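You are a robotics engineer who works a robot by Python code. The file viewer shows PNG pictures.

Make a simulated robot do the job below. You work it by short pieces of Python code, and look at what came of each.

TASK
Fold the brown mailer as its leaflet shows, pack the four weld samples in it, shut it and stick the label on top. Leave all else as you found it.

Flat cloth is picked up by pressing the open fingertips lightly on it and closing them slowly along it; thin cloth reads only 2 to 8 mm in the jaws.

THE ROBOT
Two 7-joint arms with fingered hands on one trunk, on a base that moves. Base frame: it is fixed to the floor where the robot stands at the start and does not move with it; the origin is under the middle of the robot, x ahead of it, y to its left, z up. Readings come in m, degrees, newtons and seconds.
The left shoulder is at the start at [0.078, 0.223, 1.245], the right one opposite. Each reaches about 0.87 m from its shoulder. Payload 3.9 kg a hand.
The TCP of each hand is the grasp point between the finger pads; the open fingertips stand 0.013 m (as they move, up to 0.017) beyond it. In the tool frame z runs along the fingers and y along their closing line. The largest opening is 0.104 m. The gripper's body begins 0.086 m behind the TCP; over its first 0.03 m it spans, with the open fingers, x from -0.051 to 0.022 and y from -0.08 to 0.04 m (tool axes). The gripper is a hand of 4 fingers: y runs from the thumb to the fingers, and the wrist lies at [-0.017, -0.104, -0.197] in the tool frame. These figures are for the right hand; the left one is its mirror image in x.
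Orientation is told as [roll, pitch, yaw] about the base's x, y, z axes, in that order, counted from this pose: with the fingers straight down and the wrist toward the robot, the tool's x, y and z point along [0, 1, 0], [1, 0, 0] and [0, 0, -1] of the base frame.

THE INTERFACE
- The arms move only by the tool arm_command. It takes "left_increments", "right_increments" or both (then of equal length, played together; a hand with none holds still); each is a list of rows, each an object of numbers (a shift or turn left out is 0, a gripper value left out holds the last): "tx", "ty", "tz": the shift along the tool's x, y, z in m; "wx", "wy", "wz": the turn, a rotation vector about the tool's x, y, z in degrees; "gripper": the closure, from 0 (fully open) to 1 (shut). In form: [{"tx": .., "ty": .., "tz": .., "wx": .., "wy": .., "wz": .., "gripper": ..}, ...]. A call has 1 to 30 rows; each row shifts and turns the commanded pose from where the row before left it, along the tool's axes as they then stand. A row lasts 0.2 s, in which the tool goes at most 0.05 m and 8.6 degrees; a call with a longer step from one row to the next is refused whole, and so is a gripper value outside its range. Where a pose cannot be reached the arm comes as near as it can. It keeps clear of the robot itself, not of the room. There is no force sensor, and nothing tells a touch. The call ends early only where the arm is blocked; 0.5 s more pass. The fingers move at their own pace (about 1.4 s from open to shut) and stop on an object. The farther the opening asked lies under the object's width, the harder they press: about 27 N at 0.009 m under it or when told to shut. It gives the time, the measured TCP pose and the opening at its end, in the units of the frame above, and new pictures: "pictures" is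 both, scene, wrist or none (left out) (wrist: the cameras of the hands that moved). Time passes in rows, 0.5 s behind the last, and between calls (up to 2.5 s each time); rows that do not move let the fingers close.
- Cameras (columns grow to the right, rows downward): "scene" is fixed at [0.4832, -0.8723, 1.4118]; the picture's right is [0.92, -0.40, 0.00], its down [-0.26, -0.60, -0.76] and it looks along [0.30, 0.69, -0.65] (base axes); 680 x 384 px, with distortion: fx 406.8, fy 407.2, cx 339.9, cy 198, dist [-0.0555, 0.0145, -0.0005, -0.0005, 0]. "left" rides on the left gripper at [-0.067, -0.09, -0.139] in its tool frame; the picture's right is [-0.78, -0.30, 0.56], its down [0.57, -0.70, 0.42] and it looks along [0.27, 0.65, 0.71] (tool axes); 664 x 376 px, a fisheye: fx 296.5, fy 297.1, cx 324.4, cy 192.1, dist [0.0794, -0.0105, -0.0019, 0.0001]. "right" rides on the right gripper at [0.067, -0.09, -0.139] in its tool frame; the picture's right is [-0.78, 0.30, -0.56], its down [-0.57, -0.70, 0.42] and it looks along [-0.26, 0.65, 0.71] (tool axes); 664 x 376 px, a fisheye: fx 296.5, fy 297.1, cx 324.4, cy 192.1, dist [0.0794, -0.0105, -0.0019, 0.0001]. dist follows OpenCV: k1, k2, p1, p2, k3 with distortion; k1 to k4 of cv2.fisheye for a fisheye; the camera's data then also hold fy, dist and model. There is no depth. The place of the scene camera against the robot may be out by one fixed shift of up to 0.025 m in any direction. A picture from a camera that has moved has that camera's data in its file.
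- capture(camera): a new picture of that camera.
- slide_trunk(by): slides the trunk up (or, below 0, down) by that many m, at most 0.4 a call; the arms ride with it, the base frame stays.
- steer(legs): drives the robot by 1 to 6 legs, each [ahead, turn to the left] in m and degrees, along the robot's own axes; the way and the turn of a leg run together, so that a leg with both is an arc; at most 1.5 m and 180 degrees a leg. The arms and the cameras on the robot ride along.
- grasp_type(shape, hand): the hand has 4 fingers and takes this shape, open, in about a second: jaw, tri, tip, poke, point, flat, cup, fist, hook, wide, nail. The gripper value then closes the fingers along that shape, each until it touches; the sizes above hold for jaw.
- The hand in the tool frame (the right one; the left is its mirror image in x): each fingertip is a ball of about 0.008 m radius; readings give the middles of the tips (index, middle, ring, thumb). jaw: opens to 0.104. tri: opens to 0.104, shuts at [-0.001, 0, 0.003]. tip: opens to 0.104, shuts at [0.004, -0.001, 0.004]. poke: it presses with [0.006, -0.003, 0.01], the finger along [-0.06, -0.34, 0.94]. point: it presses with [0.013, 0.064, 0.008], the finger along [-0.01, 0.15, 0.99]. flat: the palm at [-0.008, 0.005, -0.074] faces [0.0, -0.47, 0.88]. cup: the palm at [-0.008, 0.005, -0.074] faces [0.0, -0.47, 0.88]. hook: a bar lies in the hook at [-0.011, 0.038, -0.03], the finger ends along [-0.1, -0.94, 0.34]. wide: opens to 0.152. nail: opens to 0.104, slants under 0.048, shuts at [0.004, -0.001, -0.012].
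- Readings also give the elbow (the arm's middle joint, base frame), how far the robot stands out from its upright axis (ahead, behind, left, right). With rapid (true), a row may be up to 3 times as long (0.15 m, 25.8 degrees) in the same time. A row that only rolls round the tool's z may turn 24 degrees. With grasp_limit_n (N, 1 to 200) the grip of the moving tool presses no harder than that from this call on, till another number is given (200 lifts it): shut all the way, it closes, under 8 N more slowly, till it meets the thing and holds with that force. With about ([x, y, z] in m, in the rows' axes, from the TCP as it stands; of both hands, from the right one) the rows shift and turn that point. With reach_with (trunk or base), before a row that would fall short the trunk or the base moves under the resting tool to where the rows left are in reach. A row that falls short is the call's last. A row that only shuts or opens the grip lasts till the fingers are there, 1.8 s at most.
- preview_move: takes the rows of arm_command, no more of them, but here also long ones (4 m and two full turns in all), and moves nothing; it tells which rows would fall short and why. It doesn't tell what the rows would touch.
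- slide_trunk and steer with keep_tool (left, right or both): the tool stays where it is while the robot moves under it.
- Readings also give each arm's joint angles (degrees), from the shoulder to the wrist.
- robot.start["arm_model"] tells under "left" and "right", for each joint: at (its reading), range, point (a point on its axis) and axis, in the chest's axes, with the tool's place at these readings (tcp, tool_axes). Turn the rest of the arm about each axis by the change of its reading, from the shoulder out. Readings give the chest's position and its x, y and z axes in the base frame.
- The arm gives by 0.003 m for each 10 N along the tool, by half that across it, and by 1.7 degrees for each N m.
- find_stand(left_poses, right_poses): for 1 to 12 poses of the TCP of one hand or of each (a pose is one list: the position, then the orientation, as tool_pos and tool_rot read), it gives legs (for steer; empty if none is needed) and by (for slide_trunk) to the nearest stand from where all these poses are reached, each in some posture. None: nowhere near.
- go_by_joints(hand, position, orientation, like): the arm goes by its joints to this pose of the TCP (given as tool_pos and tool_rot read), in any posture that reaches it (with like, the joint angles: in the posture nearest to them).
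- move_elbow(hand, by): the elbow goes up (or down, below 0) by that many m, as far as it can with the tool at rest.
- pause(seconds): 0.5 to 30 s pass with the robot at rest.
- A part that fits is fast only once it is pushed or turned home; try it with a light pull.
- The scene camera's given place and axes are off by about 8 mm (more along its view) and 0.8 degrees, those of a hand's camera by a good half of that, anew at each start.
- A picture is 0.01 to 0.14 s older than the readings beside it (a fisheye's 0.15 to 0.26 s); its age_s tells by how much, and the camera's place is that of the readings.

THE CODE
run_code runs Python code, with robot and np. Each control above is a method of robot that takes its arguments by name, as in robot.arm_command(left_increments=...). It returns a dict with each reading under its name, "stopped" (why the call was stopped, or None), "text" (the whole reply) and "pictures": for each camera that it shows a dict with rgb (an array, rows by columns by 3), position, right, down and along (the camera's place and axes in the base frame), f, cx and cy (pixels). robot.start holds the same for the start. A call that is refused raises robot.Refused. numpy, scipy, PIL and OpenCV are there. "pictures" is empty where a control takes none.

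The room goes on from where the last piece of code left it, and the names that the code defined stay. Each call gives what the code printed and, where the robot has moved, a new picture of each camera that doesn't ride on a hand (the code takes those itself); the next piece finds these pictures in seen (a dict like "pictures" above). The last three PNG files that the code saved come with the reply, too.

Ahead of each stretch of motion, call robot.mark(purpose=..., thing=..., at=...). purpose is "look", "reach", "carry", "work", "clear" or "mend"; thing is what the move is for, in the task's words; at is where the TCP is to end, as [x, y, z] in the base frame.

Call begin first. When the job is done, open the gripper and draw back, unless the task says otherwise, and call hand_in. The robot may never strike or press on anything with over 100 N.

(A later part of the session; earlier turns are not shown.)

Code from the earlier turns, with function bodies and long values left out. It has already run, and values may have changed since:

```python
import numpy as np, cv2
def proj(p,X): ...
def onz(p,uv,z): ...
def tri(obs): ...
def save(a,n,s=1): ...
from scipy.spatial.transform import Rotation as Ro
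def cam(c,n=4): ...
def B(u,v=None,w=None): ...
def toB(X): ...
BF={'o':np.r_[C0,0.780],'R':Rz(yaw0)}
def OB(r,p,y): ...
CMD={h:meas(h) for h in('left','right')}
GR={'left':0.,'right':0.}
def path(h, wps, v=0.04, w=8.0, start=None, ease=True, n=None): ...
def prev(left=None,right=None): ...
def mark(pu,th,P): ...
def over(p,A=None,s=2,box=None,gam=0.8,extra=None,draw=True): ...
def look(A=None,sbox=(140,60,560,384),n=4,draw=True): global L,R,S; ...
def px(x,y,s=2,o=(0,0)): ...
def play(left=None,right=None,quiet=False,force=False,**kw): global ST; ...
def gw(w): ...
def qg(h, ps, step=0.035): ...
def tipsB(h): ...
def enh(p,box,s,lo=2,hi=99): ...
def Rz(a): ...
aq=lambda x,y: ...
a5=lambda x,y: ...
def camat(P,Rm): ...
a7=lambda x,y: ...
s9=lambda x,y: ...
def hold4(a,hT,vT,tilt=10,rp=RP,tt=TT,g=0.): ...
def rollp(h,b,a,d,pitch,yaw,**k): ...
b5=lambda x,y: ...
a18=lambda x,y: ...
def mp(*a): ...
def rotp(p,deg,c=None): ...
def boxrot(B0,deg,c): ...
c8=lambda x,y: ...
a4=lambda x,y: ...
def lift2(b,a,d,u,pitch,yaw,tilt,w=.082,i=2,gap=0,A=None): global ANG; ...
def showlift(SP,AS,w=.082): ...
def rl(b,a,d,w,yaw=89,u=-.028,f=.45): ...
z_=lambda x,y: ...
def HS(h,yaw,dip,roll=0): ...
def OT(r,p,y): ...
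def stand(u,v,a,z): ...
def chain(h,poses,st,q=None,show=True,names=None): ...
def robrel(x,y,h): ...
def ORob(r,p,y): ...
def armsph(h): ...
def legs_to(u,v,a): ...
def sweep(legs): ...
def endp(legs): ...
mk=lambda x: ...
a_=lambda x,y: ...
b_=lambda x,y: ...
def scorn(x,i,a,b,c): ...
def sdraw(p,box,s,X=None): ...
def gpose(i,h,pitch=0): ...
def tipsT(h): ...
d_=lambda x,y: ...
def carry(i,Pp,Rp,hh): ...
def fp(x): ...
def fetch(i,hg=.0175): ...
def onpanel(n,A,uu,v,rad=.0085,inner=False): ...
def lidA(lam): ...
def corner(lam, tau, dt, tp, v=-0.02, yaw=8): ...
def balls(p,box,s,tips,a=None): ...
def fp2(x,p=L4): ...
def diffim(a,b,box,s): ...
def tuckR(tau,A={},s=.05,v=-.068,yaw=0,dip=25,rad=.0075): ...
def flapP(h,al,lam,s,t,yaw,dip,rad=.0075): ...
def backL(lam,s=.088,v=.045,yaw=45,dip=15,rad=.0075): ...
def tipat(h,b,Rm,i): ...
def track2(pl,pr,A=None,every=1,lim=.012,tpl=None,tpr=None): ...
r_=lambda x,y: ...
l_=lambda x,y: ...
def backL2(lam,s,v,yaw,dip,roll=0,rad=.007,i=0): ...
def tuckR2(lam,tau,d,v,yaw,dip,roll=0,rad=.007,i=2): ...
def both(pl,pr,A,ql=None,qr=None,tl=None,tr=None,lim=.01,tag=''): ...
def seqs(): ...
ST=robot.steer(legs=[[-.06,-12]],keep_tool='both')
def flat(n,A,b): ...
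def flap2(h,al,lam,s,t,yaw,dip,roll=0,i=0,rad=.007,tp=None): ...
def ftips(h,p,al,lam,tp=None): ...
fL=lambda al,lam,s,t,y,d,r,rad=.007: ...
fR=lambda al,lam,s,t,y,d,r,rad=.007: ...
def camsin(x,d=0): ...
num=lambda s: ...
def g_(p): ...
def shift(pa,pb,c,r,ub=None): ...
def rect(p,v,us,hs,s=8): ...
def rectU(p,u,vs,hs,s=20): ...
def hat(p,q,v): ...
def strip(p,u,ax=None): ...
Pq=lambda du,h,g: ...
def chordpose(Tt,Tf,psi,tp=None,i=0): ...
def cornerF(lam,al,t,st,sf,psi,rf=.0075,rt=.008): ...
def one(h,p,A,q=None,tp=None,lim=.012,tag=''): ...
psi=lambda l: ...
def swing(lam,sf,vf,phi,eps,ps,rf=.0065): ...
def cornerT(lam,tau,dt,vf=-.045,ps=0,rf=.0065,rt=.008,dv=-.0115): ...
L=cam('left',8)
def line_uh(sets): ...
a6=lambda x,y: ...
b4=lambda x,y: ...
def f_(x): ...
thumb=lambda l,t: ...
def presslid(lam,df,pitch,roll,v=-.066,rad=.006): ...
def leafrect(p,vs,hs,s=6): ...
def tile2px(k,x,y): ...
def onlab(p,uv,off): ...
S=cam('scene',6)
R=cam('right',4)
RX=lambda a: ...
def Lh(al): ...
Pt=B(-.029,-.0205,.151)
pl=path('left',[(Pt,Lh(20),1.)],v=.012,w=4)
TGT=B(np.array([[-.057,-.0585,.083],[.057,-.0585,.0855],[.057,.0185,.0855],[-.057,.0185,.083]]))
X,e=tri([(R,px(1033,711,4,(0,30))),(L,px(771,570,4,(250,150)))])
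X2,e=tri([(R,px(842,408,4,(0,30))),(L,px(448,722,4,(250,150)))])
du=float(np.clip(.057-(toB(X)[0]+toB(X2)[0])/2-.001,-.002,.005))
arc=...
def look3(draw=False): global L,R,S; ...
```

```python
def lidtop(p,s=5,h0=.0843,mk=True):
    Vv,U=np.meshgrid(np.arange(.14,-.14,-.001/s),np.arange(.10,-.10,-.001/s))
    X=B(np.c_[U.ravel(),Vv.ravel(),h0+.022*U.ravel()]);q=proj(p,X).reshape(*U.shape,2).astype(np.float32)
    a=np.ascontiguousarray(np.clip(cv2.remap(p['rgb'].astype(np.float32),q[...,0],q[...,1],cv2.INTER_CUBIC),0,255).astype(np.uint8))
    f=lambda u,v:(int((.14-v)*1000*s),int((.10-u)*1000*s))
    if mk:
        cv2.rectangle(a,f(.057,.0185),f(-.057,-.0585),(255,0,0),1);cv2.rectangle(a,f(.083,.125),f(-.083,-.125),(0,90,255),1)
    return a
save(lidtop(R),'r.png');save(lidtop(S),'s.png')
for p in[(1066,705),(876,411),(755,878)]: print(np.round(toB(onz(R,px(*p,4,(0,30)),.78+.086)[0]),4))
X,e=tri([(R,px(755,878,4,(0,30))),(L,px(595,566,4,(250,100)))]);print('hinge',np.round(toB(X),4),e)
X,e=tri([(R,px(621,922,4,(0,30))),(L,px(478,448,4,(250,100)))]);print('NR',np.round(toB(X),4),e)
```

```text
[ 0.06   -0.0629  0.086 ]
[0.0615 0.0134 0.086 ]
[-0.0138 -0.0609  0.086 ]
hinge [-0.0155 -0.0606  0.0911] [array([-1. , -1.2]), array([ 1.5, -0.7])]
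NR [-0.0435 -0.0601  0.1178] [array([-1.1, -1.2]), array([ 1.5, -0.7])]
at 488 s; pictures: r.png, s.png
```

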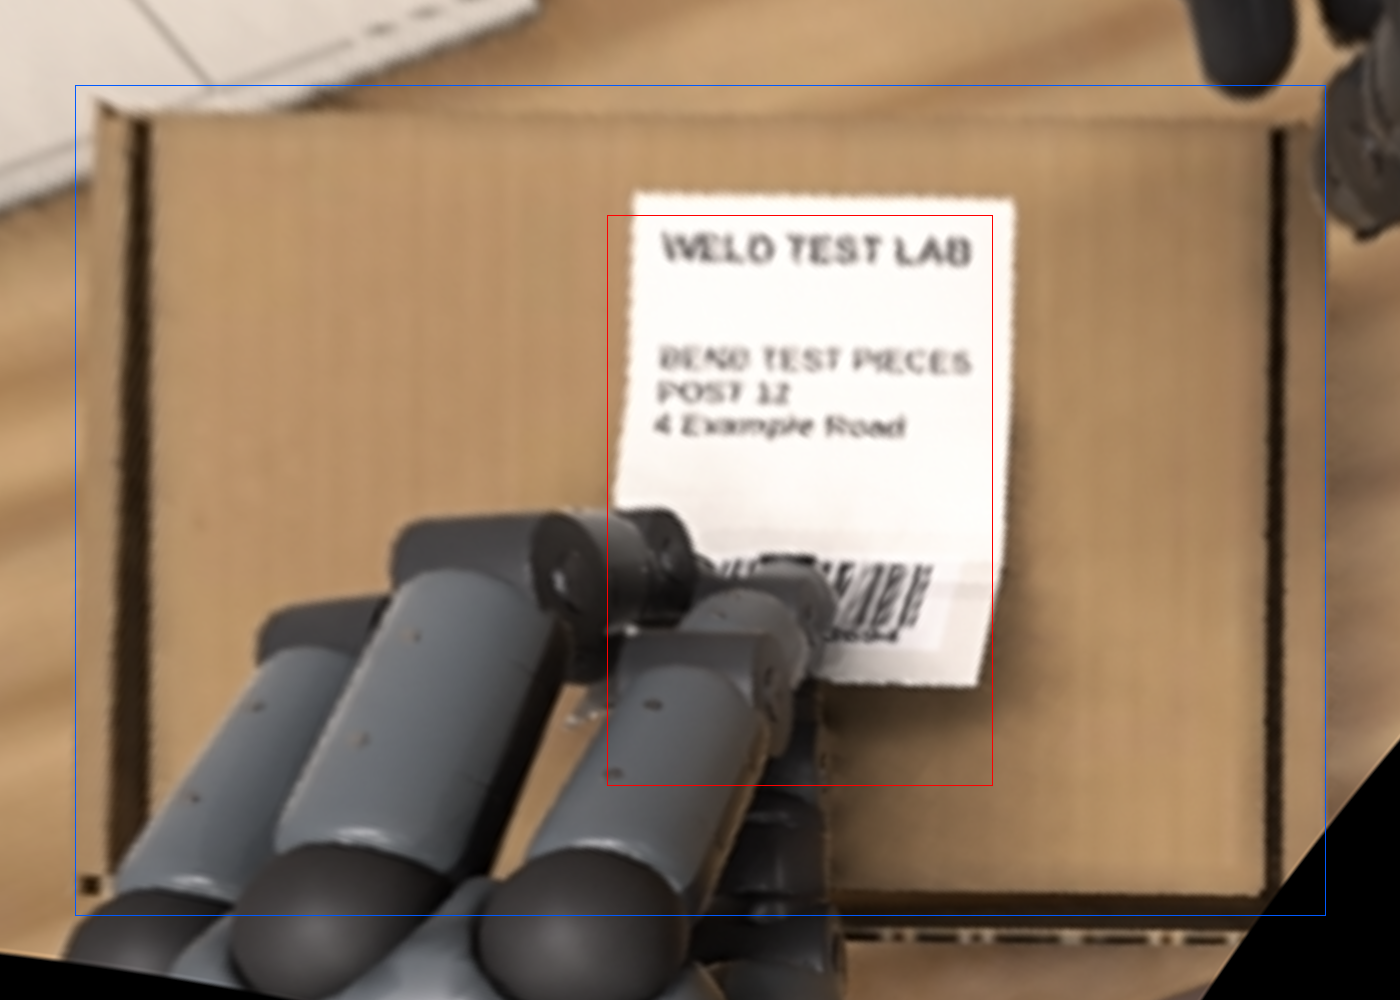

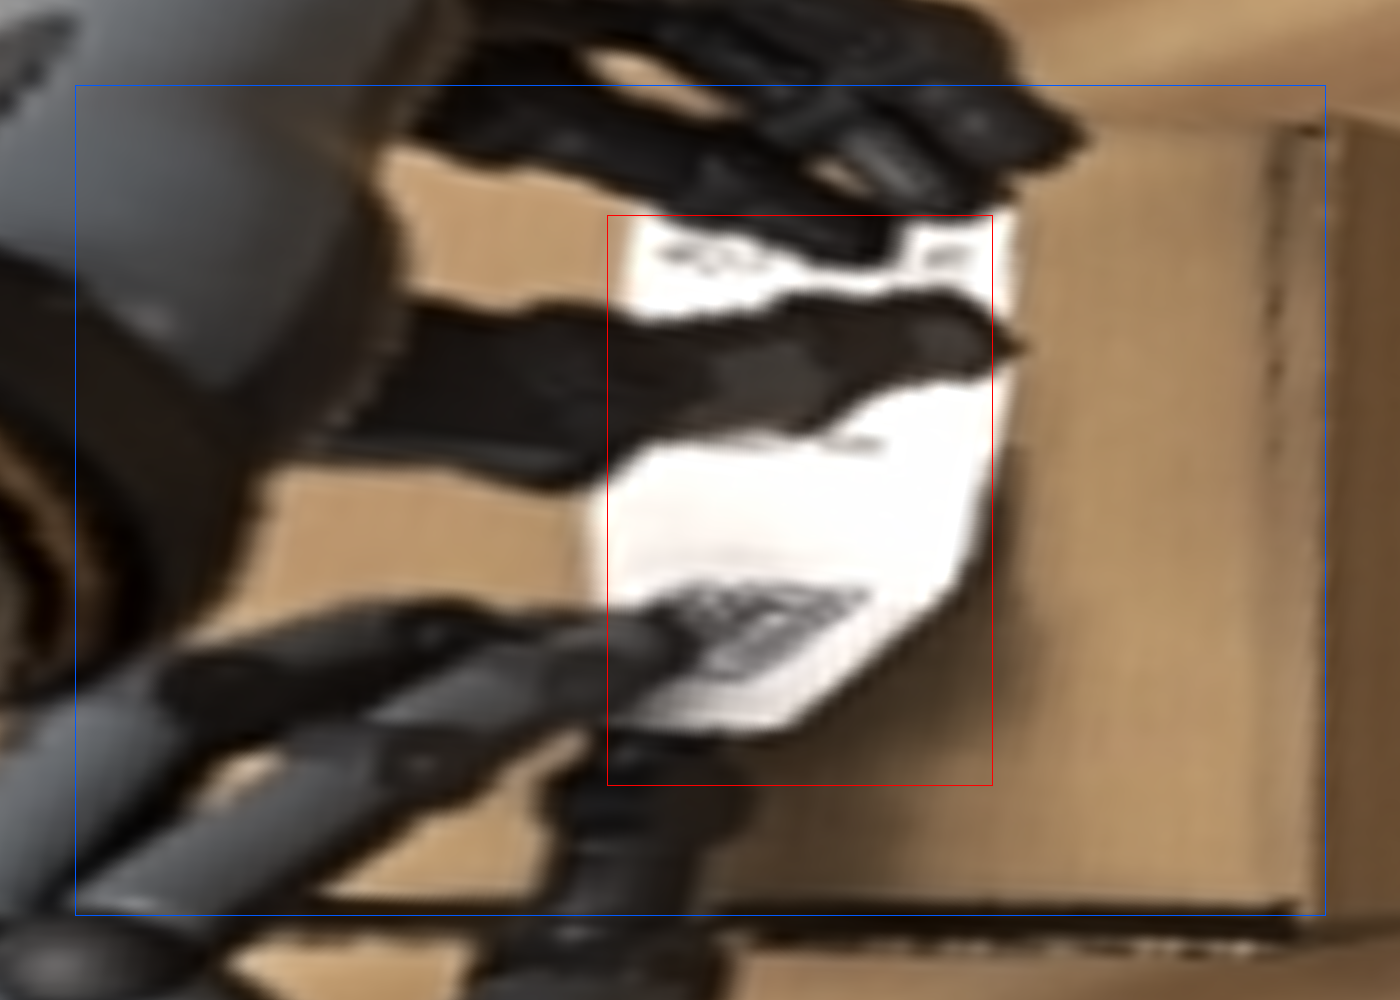

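```python
P0,R0=CMD['left']
Pl=P0+BF['R']@np.array([-.0045,.002,0])
pl=path('left',[(Pl,R0,1.)],v=.002)
Rr=OB(0,0,20)
pr=path('right',[(B(.038,-.05,.132),OB(0,0,22),None),(B(.037,-.02,.108),Rr,None)],v=.018)
track2(pl,pr,None,1,.02)
mark('reach','label',pr[-1][0])
play(left=pl,right=pr)
print(tipsB('right'))
look3()
save(lidtop(R),'r.png')
```

```text
0 LR87  | l [-0.029, -0.027, 0.116] q4 111 m32 F:12(#42) lid:10(#46) tuck:15(#43) | r [0.044, -0.094, 0.145] q4 99 m44 
1 LR75  | l [-0.031, -0.026, 0.116] q4 111 m32 F:13(#42) lid:10(#46) tuck:15(#43) | r [0.045, -0.076, 0.142] q4 97 m46 
2 LR64  | l [-0.032, -0.025, 0.116] q4 111 m32 F:13(#42) lid:10(#46) tuck:15(#43) | r [0.046, -0.059, 0.137] q4 95 m48 
3 LR54  | l [-0.033, -0.025, 0.116] q4 112 m31 F:13(#42) lid:10(#46) tuck:15(#43) | r [0.046, -0.044, 0.13] q4 92 m51 
4 LR45  | r [0.046, -0.029, 0.122] q4 90 m53 
5 LR36  | r [0.046, -0.015, 0.111] q4 87 m54 lid:17(#20)
6 LR31  | r [0.046, -0.009, 0.104] q4 85 m53 lid:10(#20)
left B [-0.0403 -0.0181  0.1125] err mm [0.7 0.4 1.5] deg 0.2 w 0.0 q [-2.6, 13.7, -33.4, 112.2, 115.5, 33.7, -106.0]
right B [ 0.0388 -0.0207  0.1077] err mm [ 1.8 -0.7 -0.3] deg 0.2 w 0.0059 q [60.2, 30.9, -71.3, 85.5, 35.0, -60.7, 61.6]
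[[ 0.0472 -0.009   0.1032]
 [ 0.0534 -0.0271  0.1041]
 [ 0.0612 -0.0451  0.1077]
 [ 0.0277 -0.0251  0.1048]]
at 490 s; pictures: scene, l.png, s.png, r.png
```

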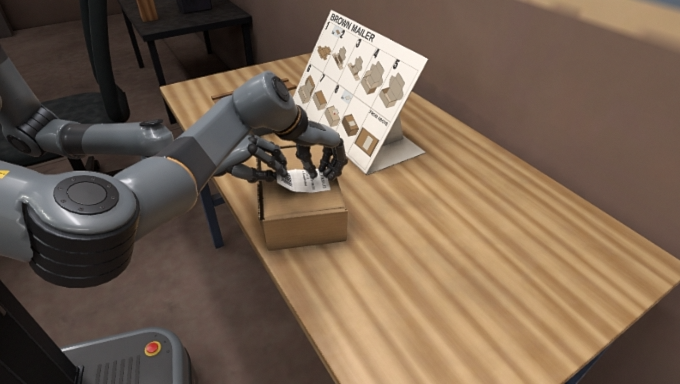

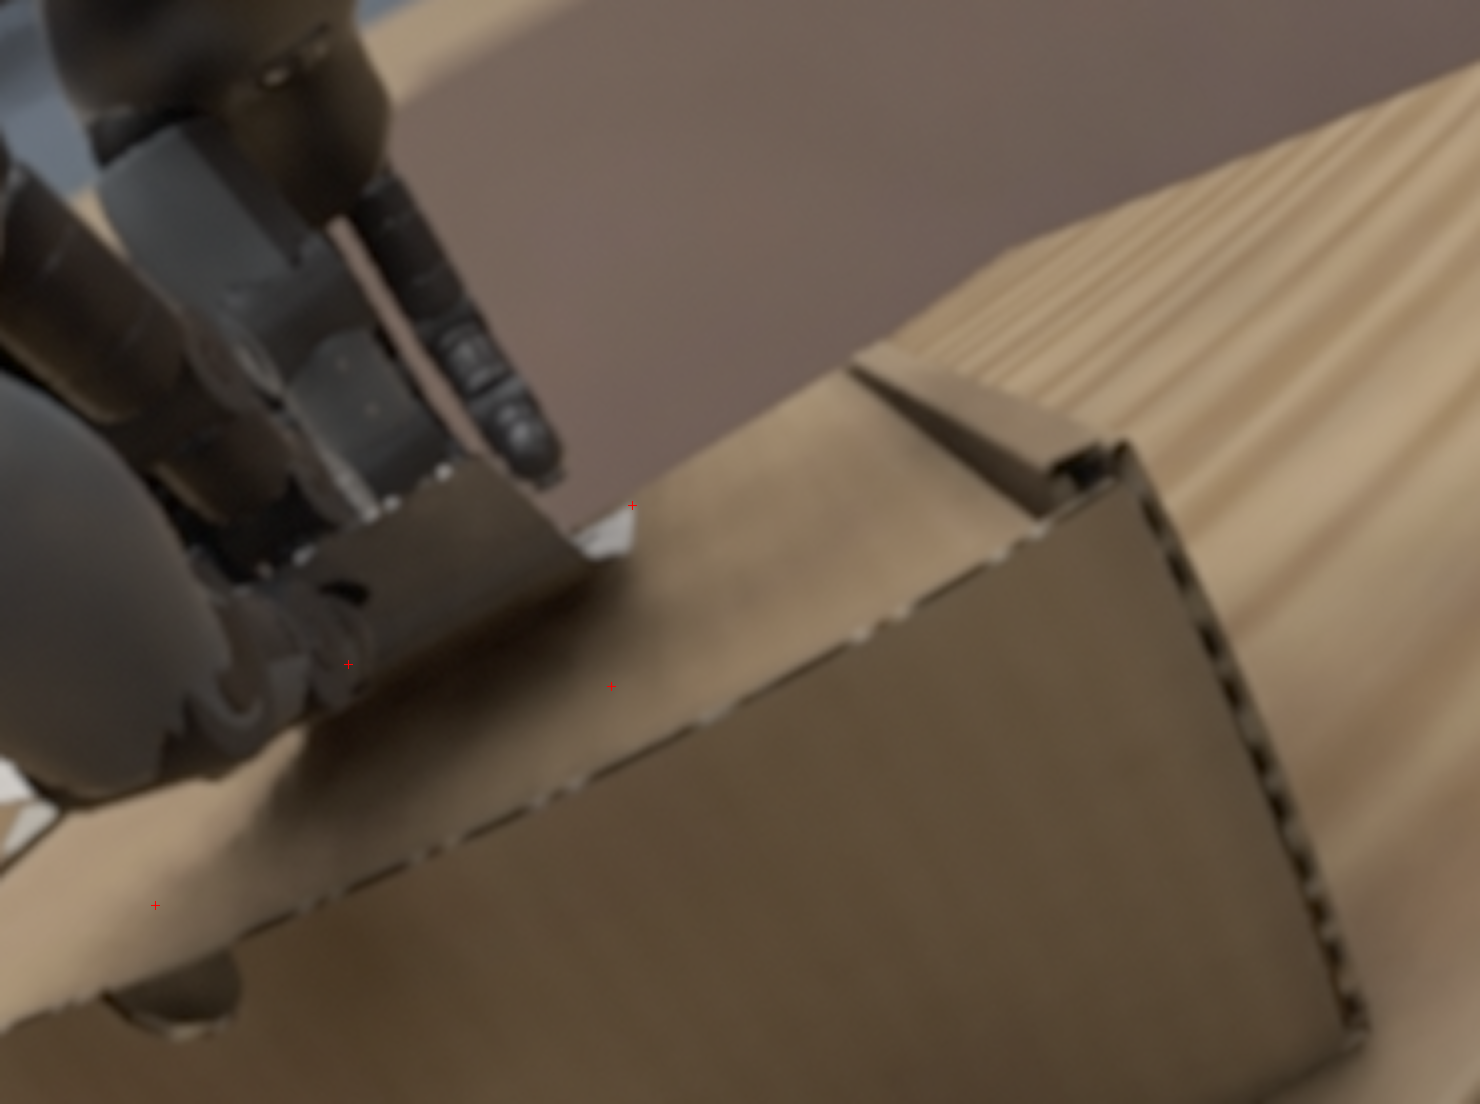

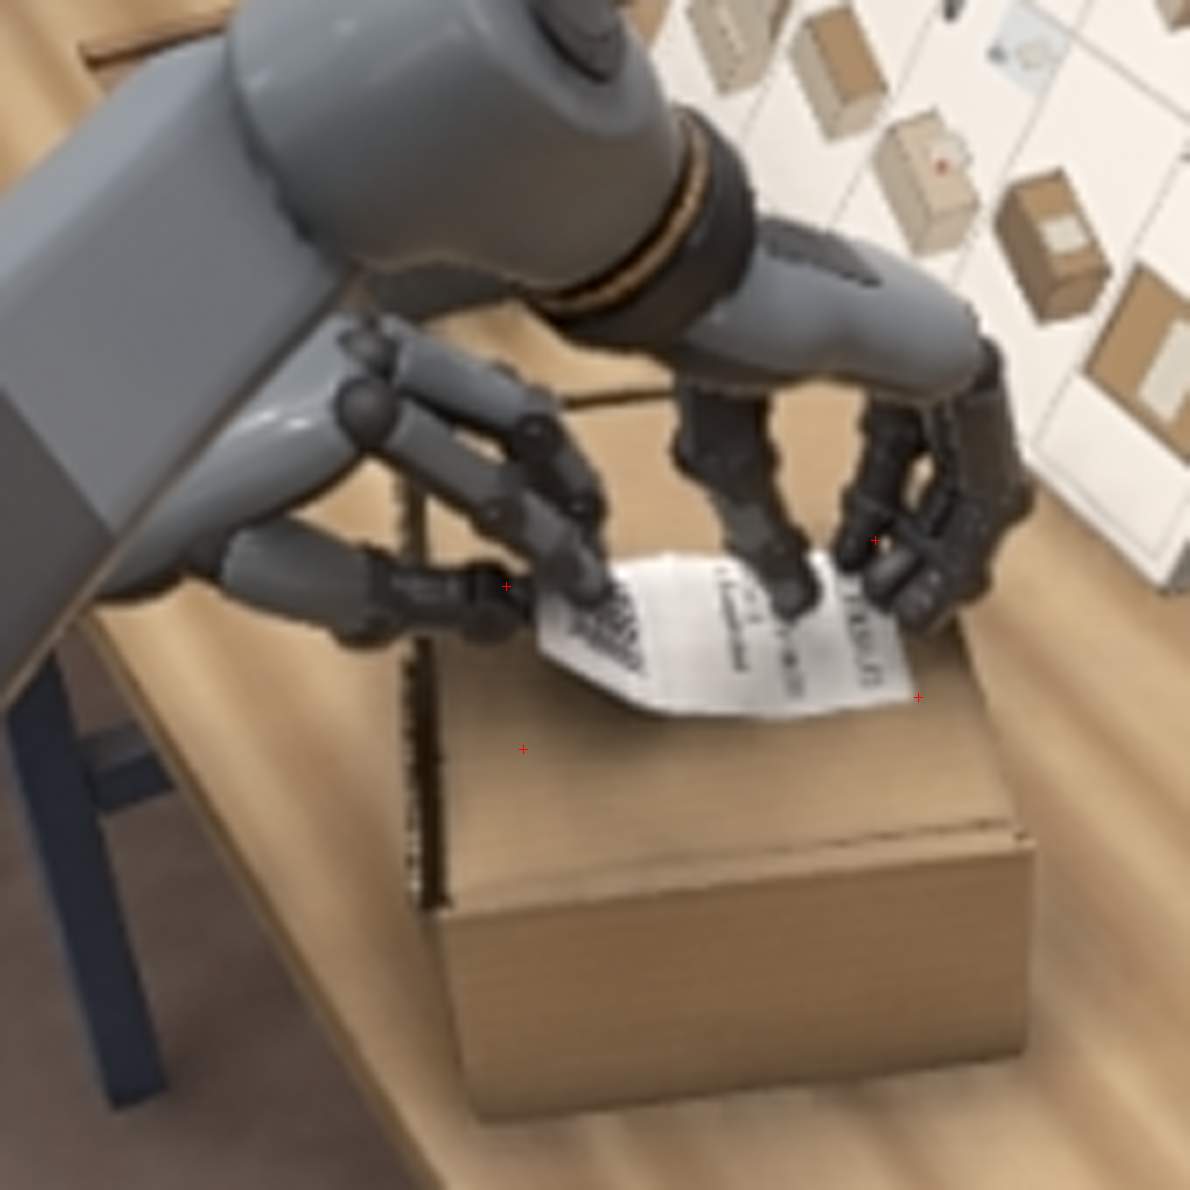

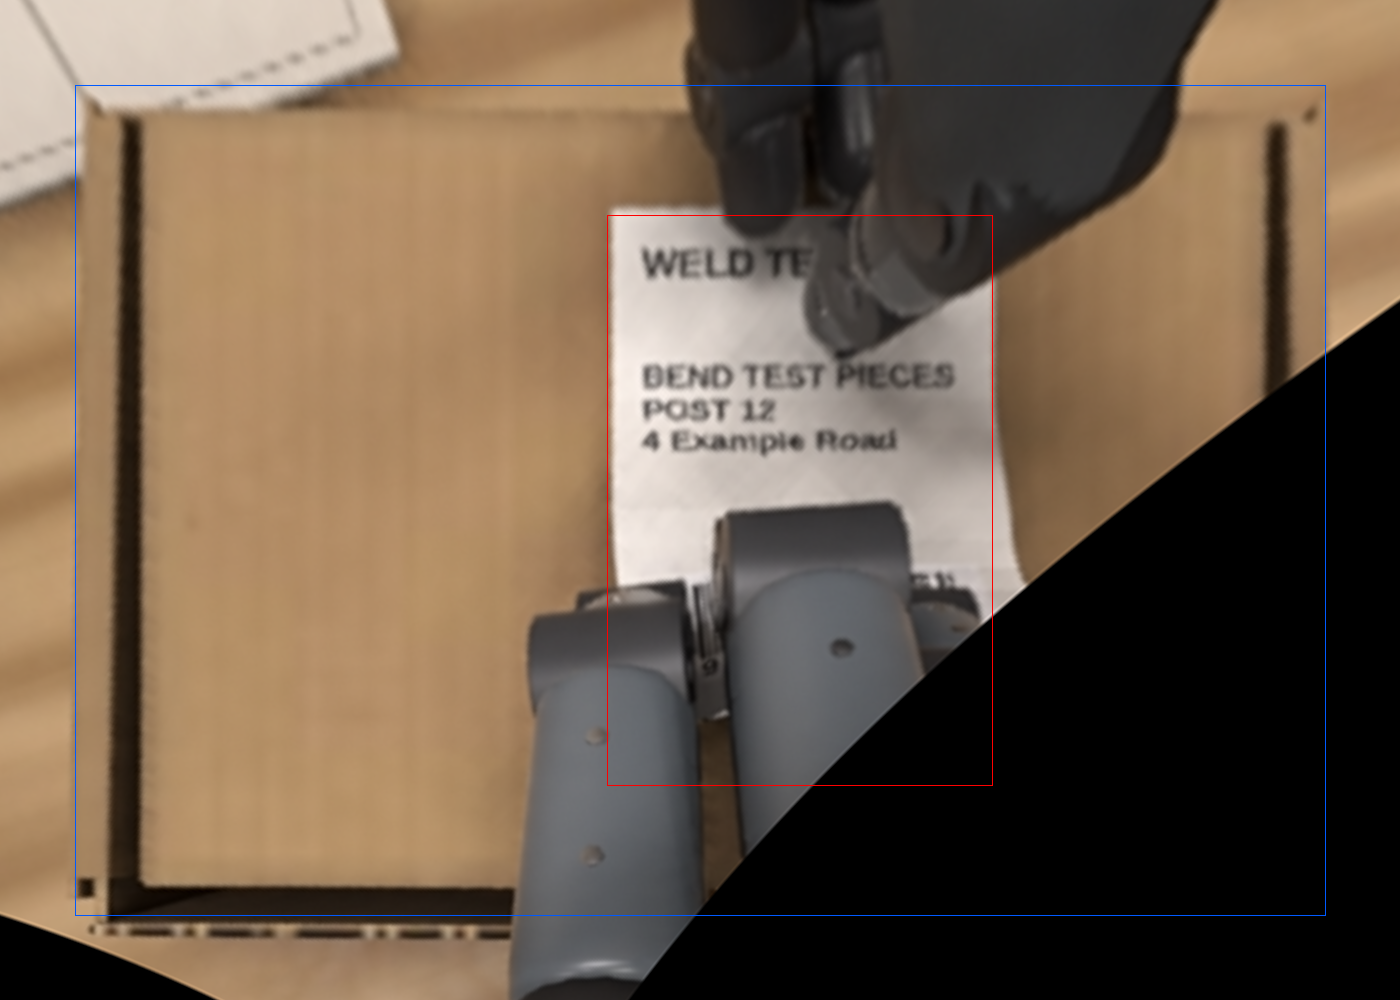

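```python
pr=path('right',[(B(.033,-.018,.101),Rr,None,.005),(B(.033,-.018,.094),Rr,None,.003)])
pr+=[pr[-1]]*2
mark('work','press the label on the lid',pr[-1][0])
play(right=pr)
print(tipsB('right'))
look3()
save(lidtop(R),'r.png')
```

```text
left B [-0.0406 -0.0183  0.1128] err mm [0.4 0.2 1.8] deg 0.1 w 0.0 q [-2.6, 13.6, -33.4, 112.2, 115.4, 33.7, -105.9]
right B [ 0.0337 -0.017   0.0982] err mm [0.7 1.  4.2] deg 0.3 w 0.0108 q [59.2, 30.2, -71.8, 85.1, 33.3, -60.0, 62.4]
[[ 0.0416 -0.0056  0.0944]
 [ 0.0484 -0.0233  0.0947]
 [ 0.0561 -0.0414  0.0983]
 [ 0.0206 -0.0213  0.0956]]
at 492 s; pictures: scene, l.png, s.png, r.png
```

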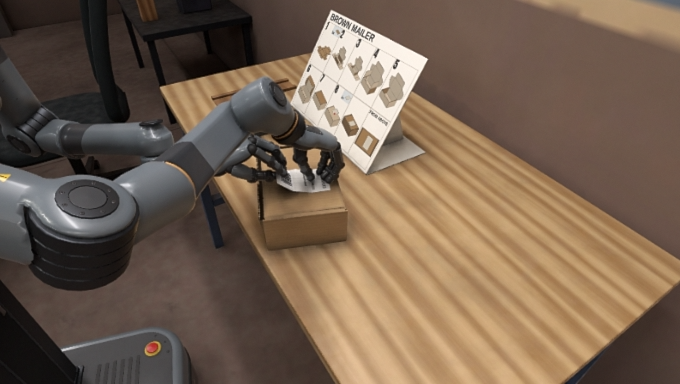

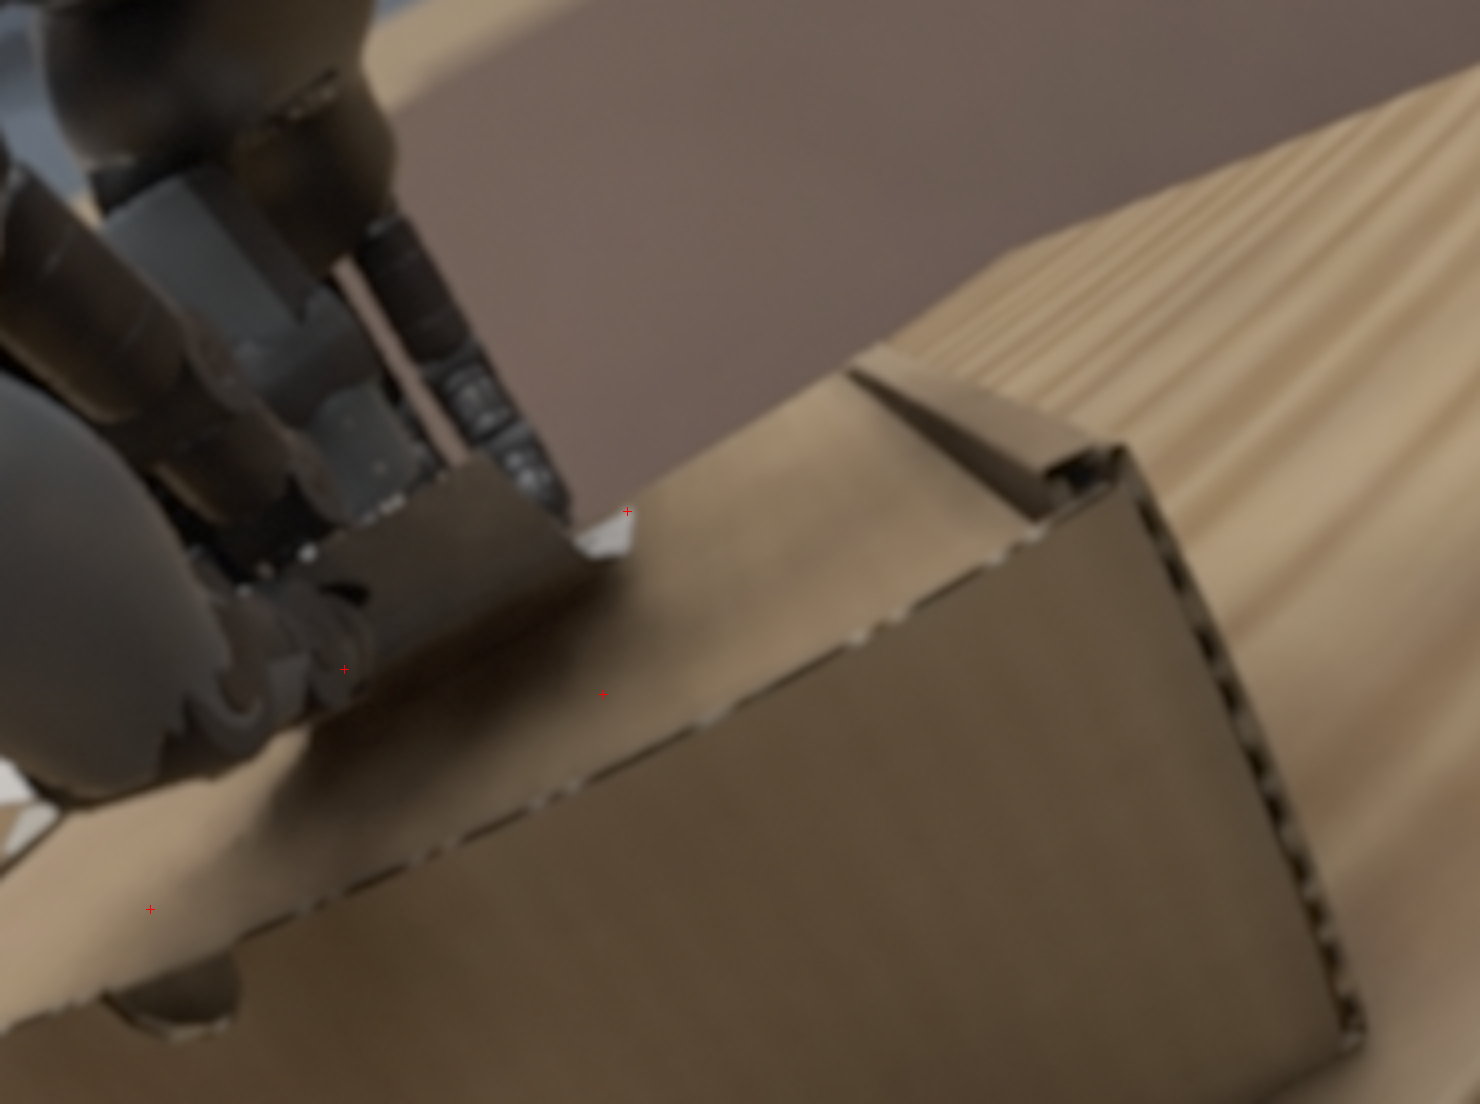

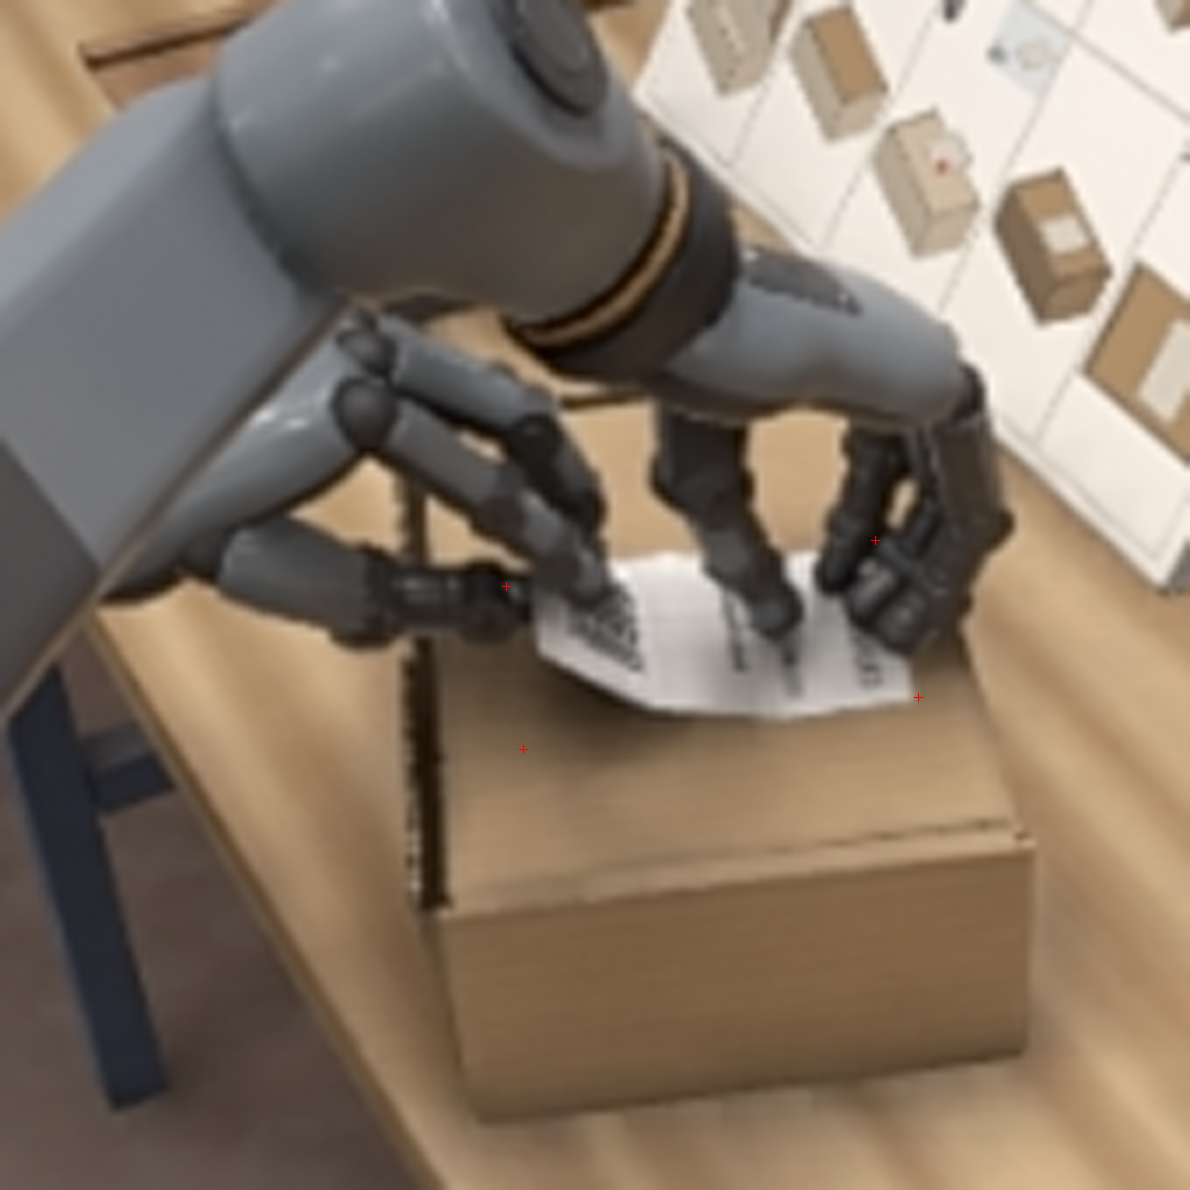

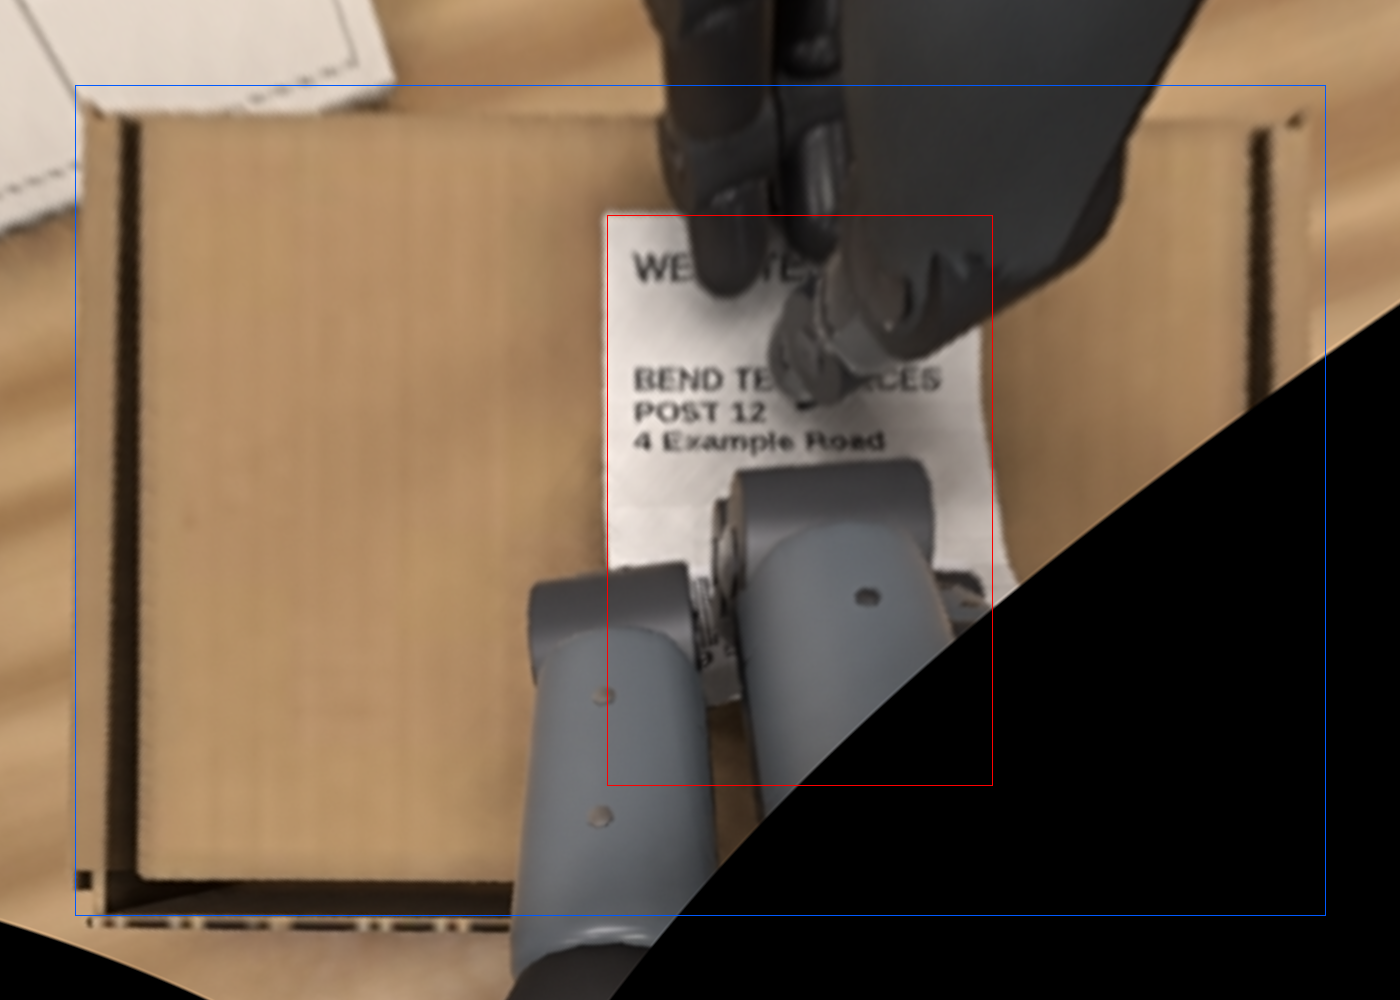

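```python
P0,R0=CMD['left'];b0=toB(P0)
pl=[(P0,R0,gw(.014))]
pl2=path('left',[(B(*(b0+[-.022,0,.009])),R0,gw(.014),.008),(B(*(b0+[-.07,.012,.018])),Lh(35),gw(.03),.02),(B(-.20,.10,.16),OB(-8,-45,-8),gw(.09),.035),(B(-.225,.19,.19),OB(-15,-35,-15),gw(.10),.035)],start=pl[0])
GRl=GR['left'];GR['left']=pl[0][2];pl2=qg('left',pl2);GR['left']=GRl
pl=pl+pl2
track2(pl,None,None,1,.02)
r=prev(left=pl)
```

```text
0 LR16  | l [-0.029, -0.025, 0.121] q4 112 m31 F:10(#43) lid:4(#46) tuck:11(#44)
1 LR16  | l [-0.03, -0.025, 0.123] q4 112 m31 F:11(#43) lid:6(#46) tuck:12(#44)
2 LR20  | l [-0.036, -0.026, 0.126] q4 114 m29 F:13(#44) lid:8(#46) tuck:14(#44)
3 LR16  | l [-0.045, -0.025, 0.128] q4 116 m27 F:15(#44) lid:12(#46) tuck:15(#45)
4 LR13  | l [-0.055, -0.025, 0.132] q4 118 m25 F:16(#45) lid:15(#46) tuck:16(#46)
5 LR14  | l [-0.071, -0.022, 0.138] q4 121 m22 F:15(#46)
6 LR21  | l [-0.09, -0.016, 0.144] q4 125 m18 
7 LR32  | l [-0.105, -0.004, 0.153] q4 130 m13 
8 LR46  | l [-0.124, 0.016, 0.165] q4 136 m7 
9 LR63  | l [-0.143, 0.041, 0.177] q4 142 m1 
10 LR78  | l [-0.158, 0.068, 0.189] q4 143 m1 E0.045 
11 LR96  | l [-0.167, 0.095, 0.199] q4 143 m1 E0.069 
12 LR119  | l [-0.176, 0.123, 0.207] q4 143 m1 E0.064 
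13 LR144  | l [-0.183, 0.152, 0.216] q4 143 m1 E0.025 
14 LR154  | l [-0.182, 0.166, 0.223] q4 143 m1 E0.004 
15 rows: every row is in reach
left fingertips at the last pose, as now bent (base frame): [[0.503, 0.004, 0.971], [0.513, 0.018, 0.969], [0.52, 0.036, 0.966], [0.497, 0.015, 0.964]]
at 492 s; pictures: scene
```

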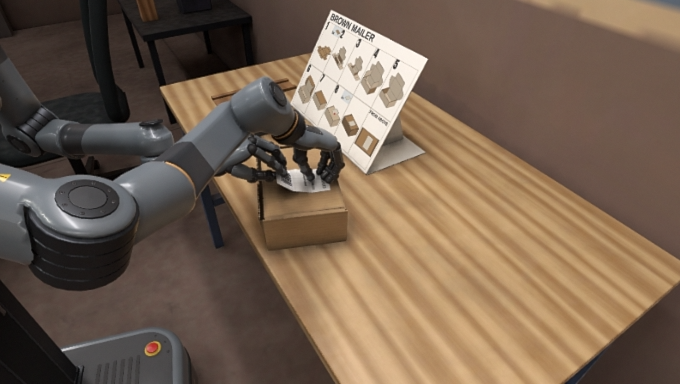

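```python
P0,R0=CMD['left'];b0=toB(P0)
pl=[(P0,R0,gw(.012))]
pl2=path('left',[(B(*(b0+[-.022,0,.008])),R0,gw(.012),.008),(B(*(b0+[-.07,.012,.014])),Lh(35),gw(.02),.02),(B(-.16,.09,.14),OB(-6,-54,-4),gw(.07),.035),(B(-.175,.19,.15),OB(-10,-52,-8),gw(.10),.035)],start=pl[0])
GRl=GR['left'];GR['left']=pl[0][2];pl2=qg('left',pl2);GR['left']=GRl
pl=pl+pl2
track2(pl,None,None,1,.02)
mark('clear','label',pl[-1][0])
play(left=pl)
look3()
save(over(L,None,2,draw=False,extra=TGT),'l.png')
save(lidtop(R),'r.png')
```

```text
0 LR16  | l [-0.029, -0.025, 0.121] q4 112 m31 F:10(#43) lid:5(#46) tuck:11(#44)
1 LR17  | l [-0.031, -0.025, 0.122] q4 112 m31 F:11(#43) lid:6(#46) tuck:12(#44)
2 LR21  | l [-0.037, -0.026, 0.125] q4 114 m29 F:14(#44) lid:9(#46) tuck:15(#44)
3 LR17  | l [-0.046, -0.025, 0.127] q4 116 m27 F:15(#44) lid:12(#46) tuck:15(#45)
4 LR14  | l [-0.057, -0.025, 0.13] q4 118 m25 F:15(#45) lid:14(#46) tuck:16(#46)
5 LR16  | l [-0.078, -0.023, 0.132] q4 121 m22 F:17(#46)
6 LR25  | l [-0.095, -0.015, 0.137] q4 125 m18 
7 LR40  | l [-0.105, 0.002, 0.146] q4 129 m14 
8 LR51  | l [-0.117, 0.031, 0.157] q4 133 m10 
9 LR69  | l [-0.129, 0.064, 0.168] q4 137 m6 
10 LR87  | l [-0.137, 0.093, 0.177] q4 138 m5 
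11 LR108  | l [-0.141, 0.124, 0.184] q4 138 m5 
12 LR136  | l [-0.144, 0.157, 0.187] q4 136 m7 
13 LR146  | l [-0.14, 0.173, 0.195] q4 134 m9 
left B [-0.174   0.1909  0.15  ] err mm [1.  0.9 0. ] deg 0.3 w 0.0974 q [-35.2, 43.6, 3.9, 132.8, 120.3, -6.0, -74.0]
right B [ 0.0336 -0.0172  0.0979] err mm [0.6 0.8 3.9] deg 0.4 w 0.0073 q [59.2, 30.1, -71.9, 85.0, 33.2, -60.0, 62.5]
at 497 s; pictures: scene, s.png, l.png, r.png
```

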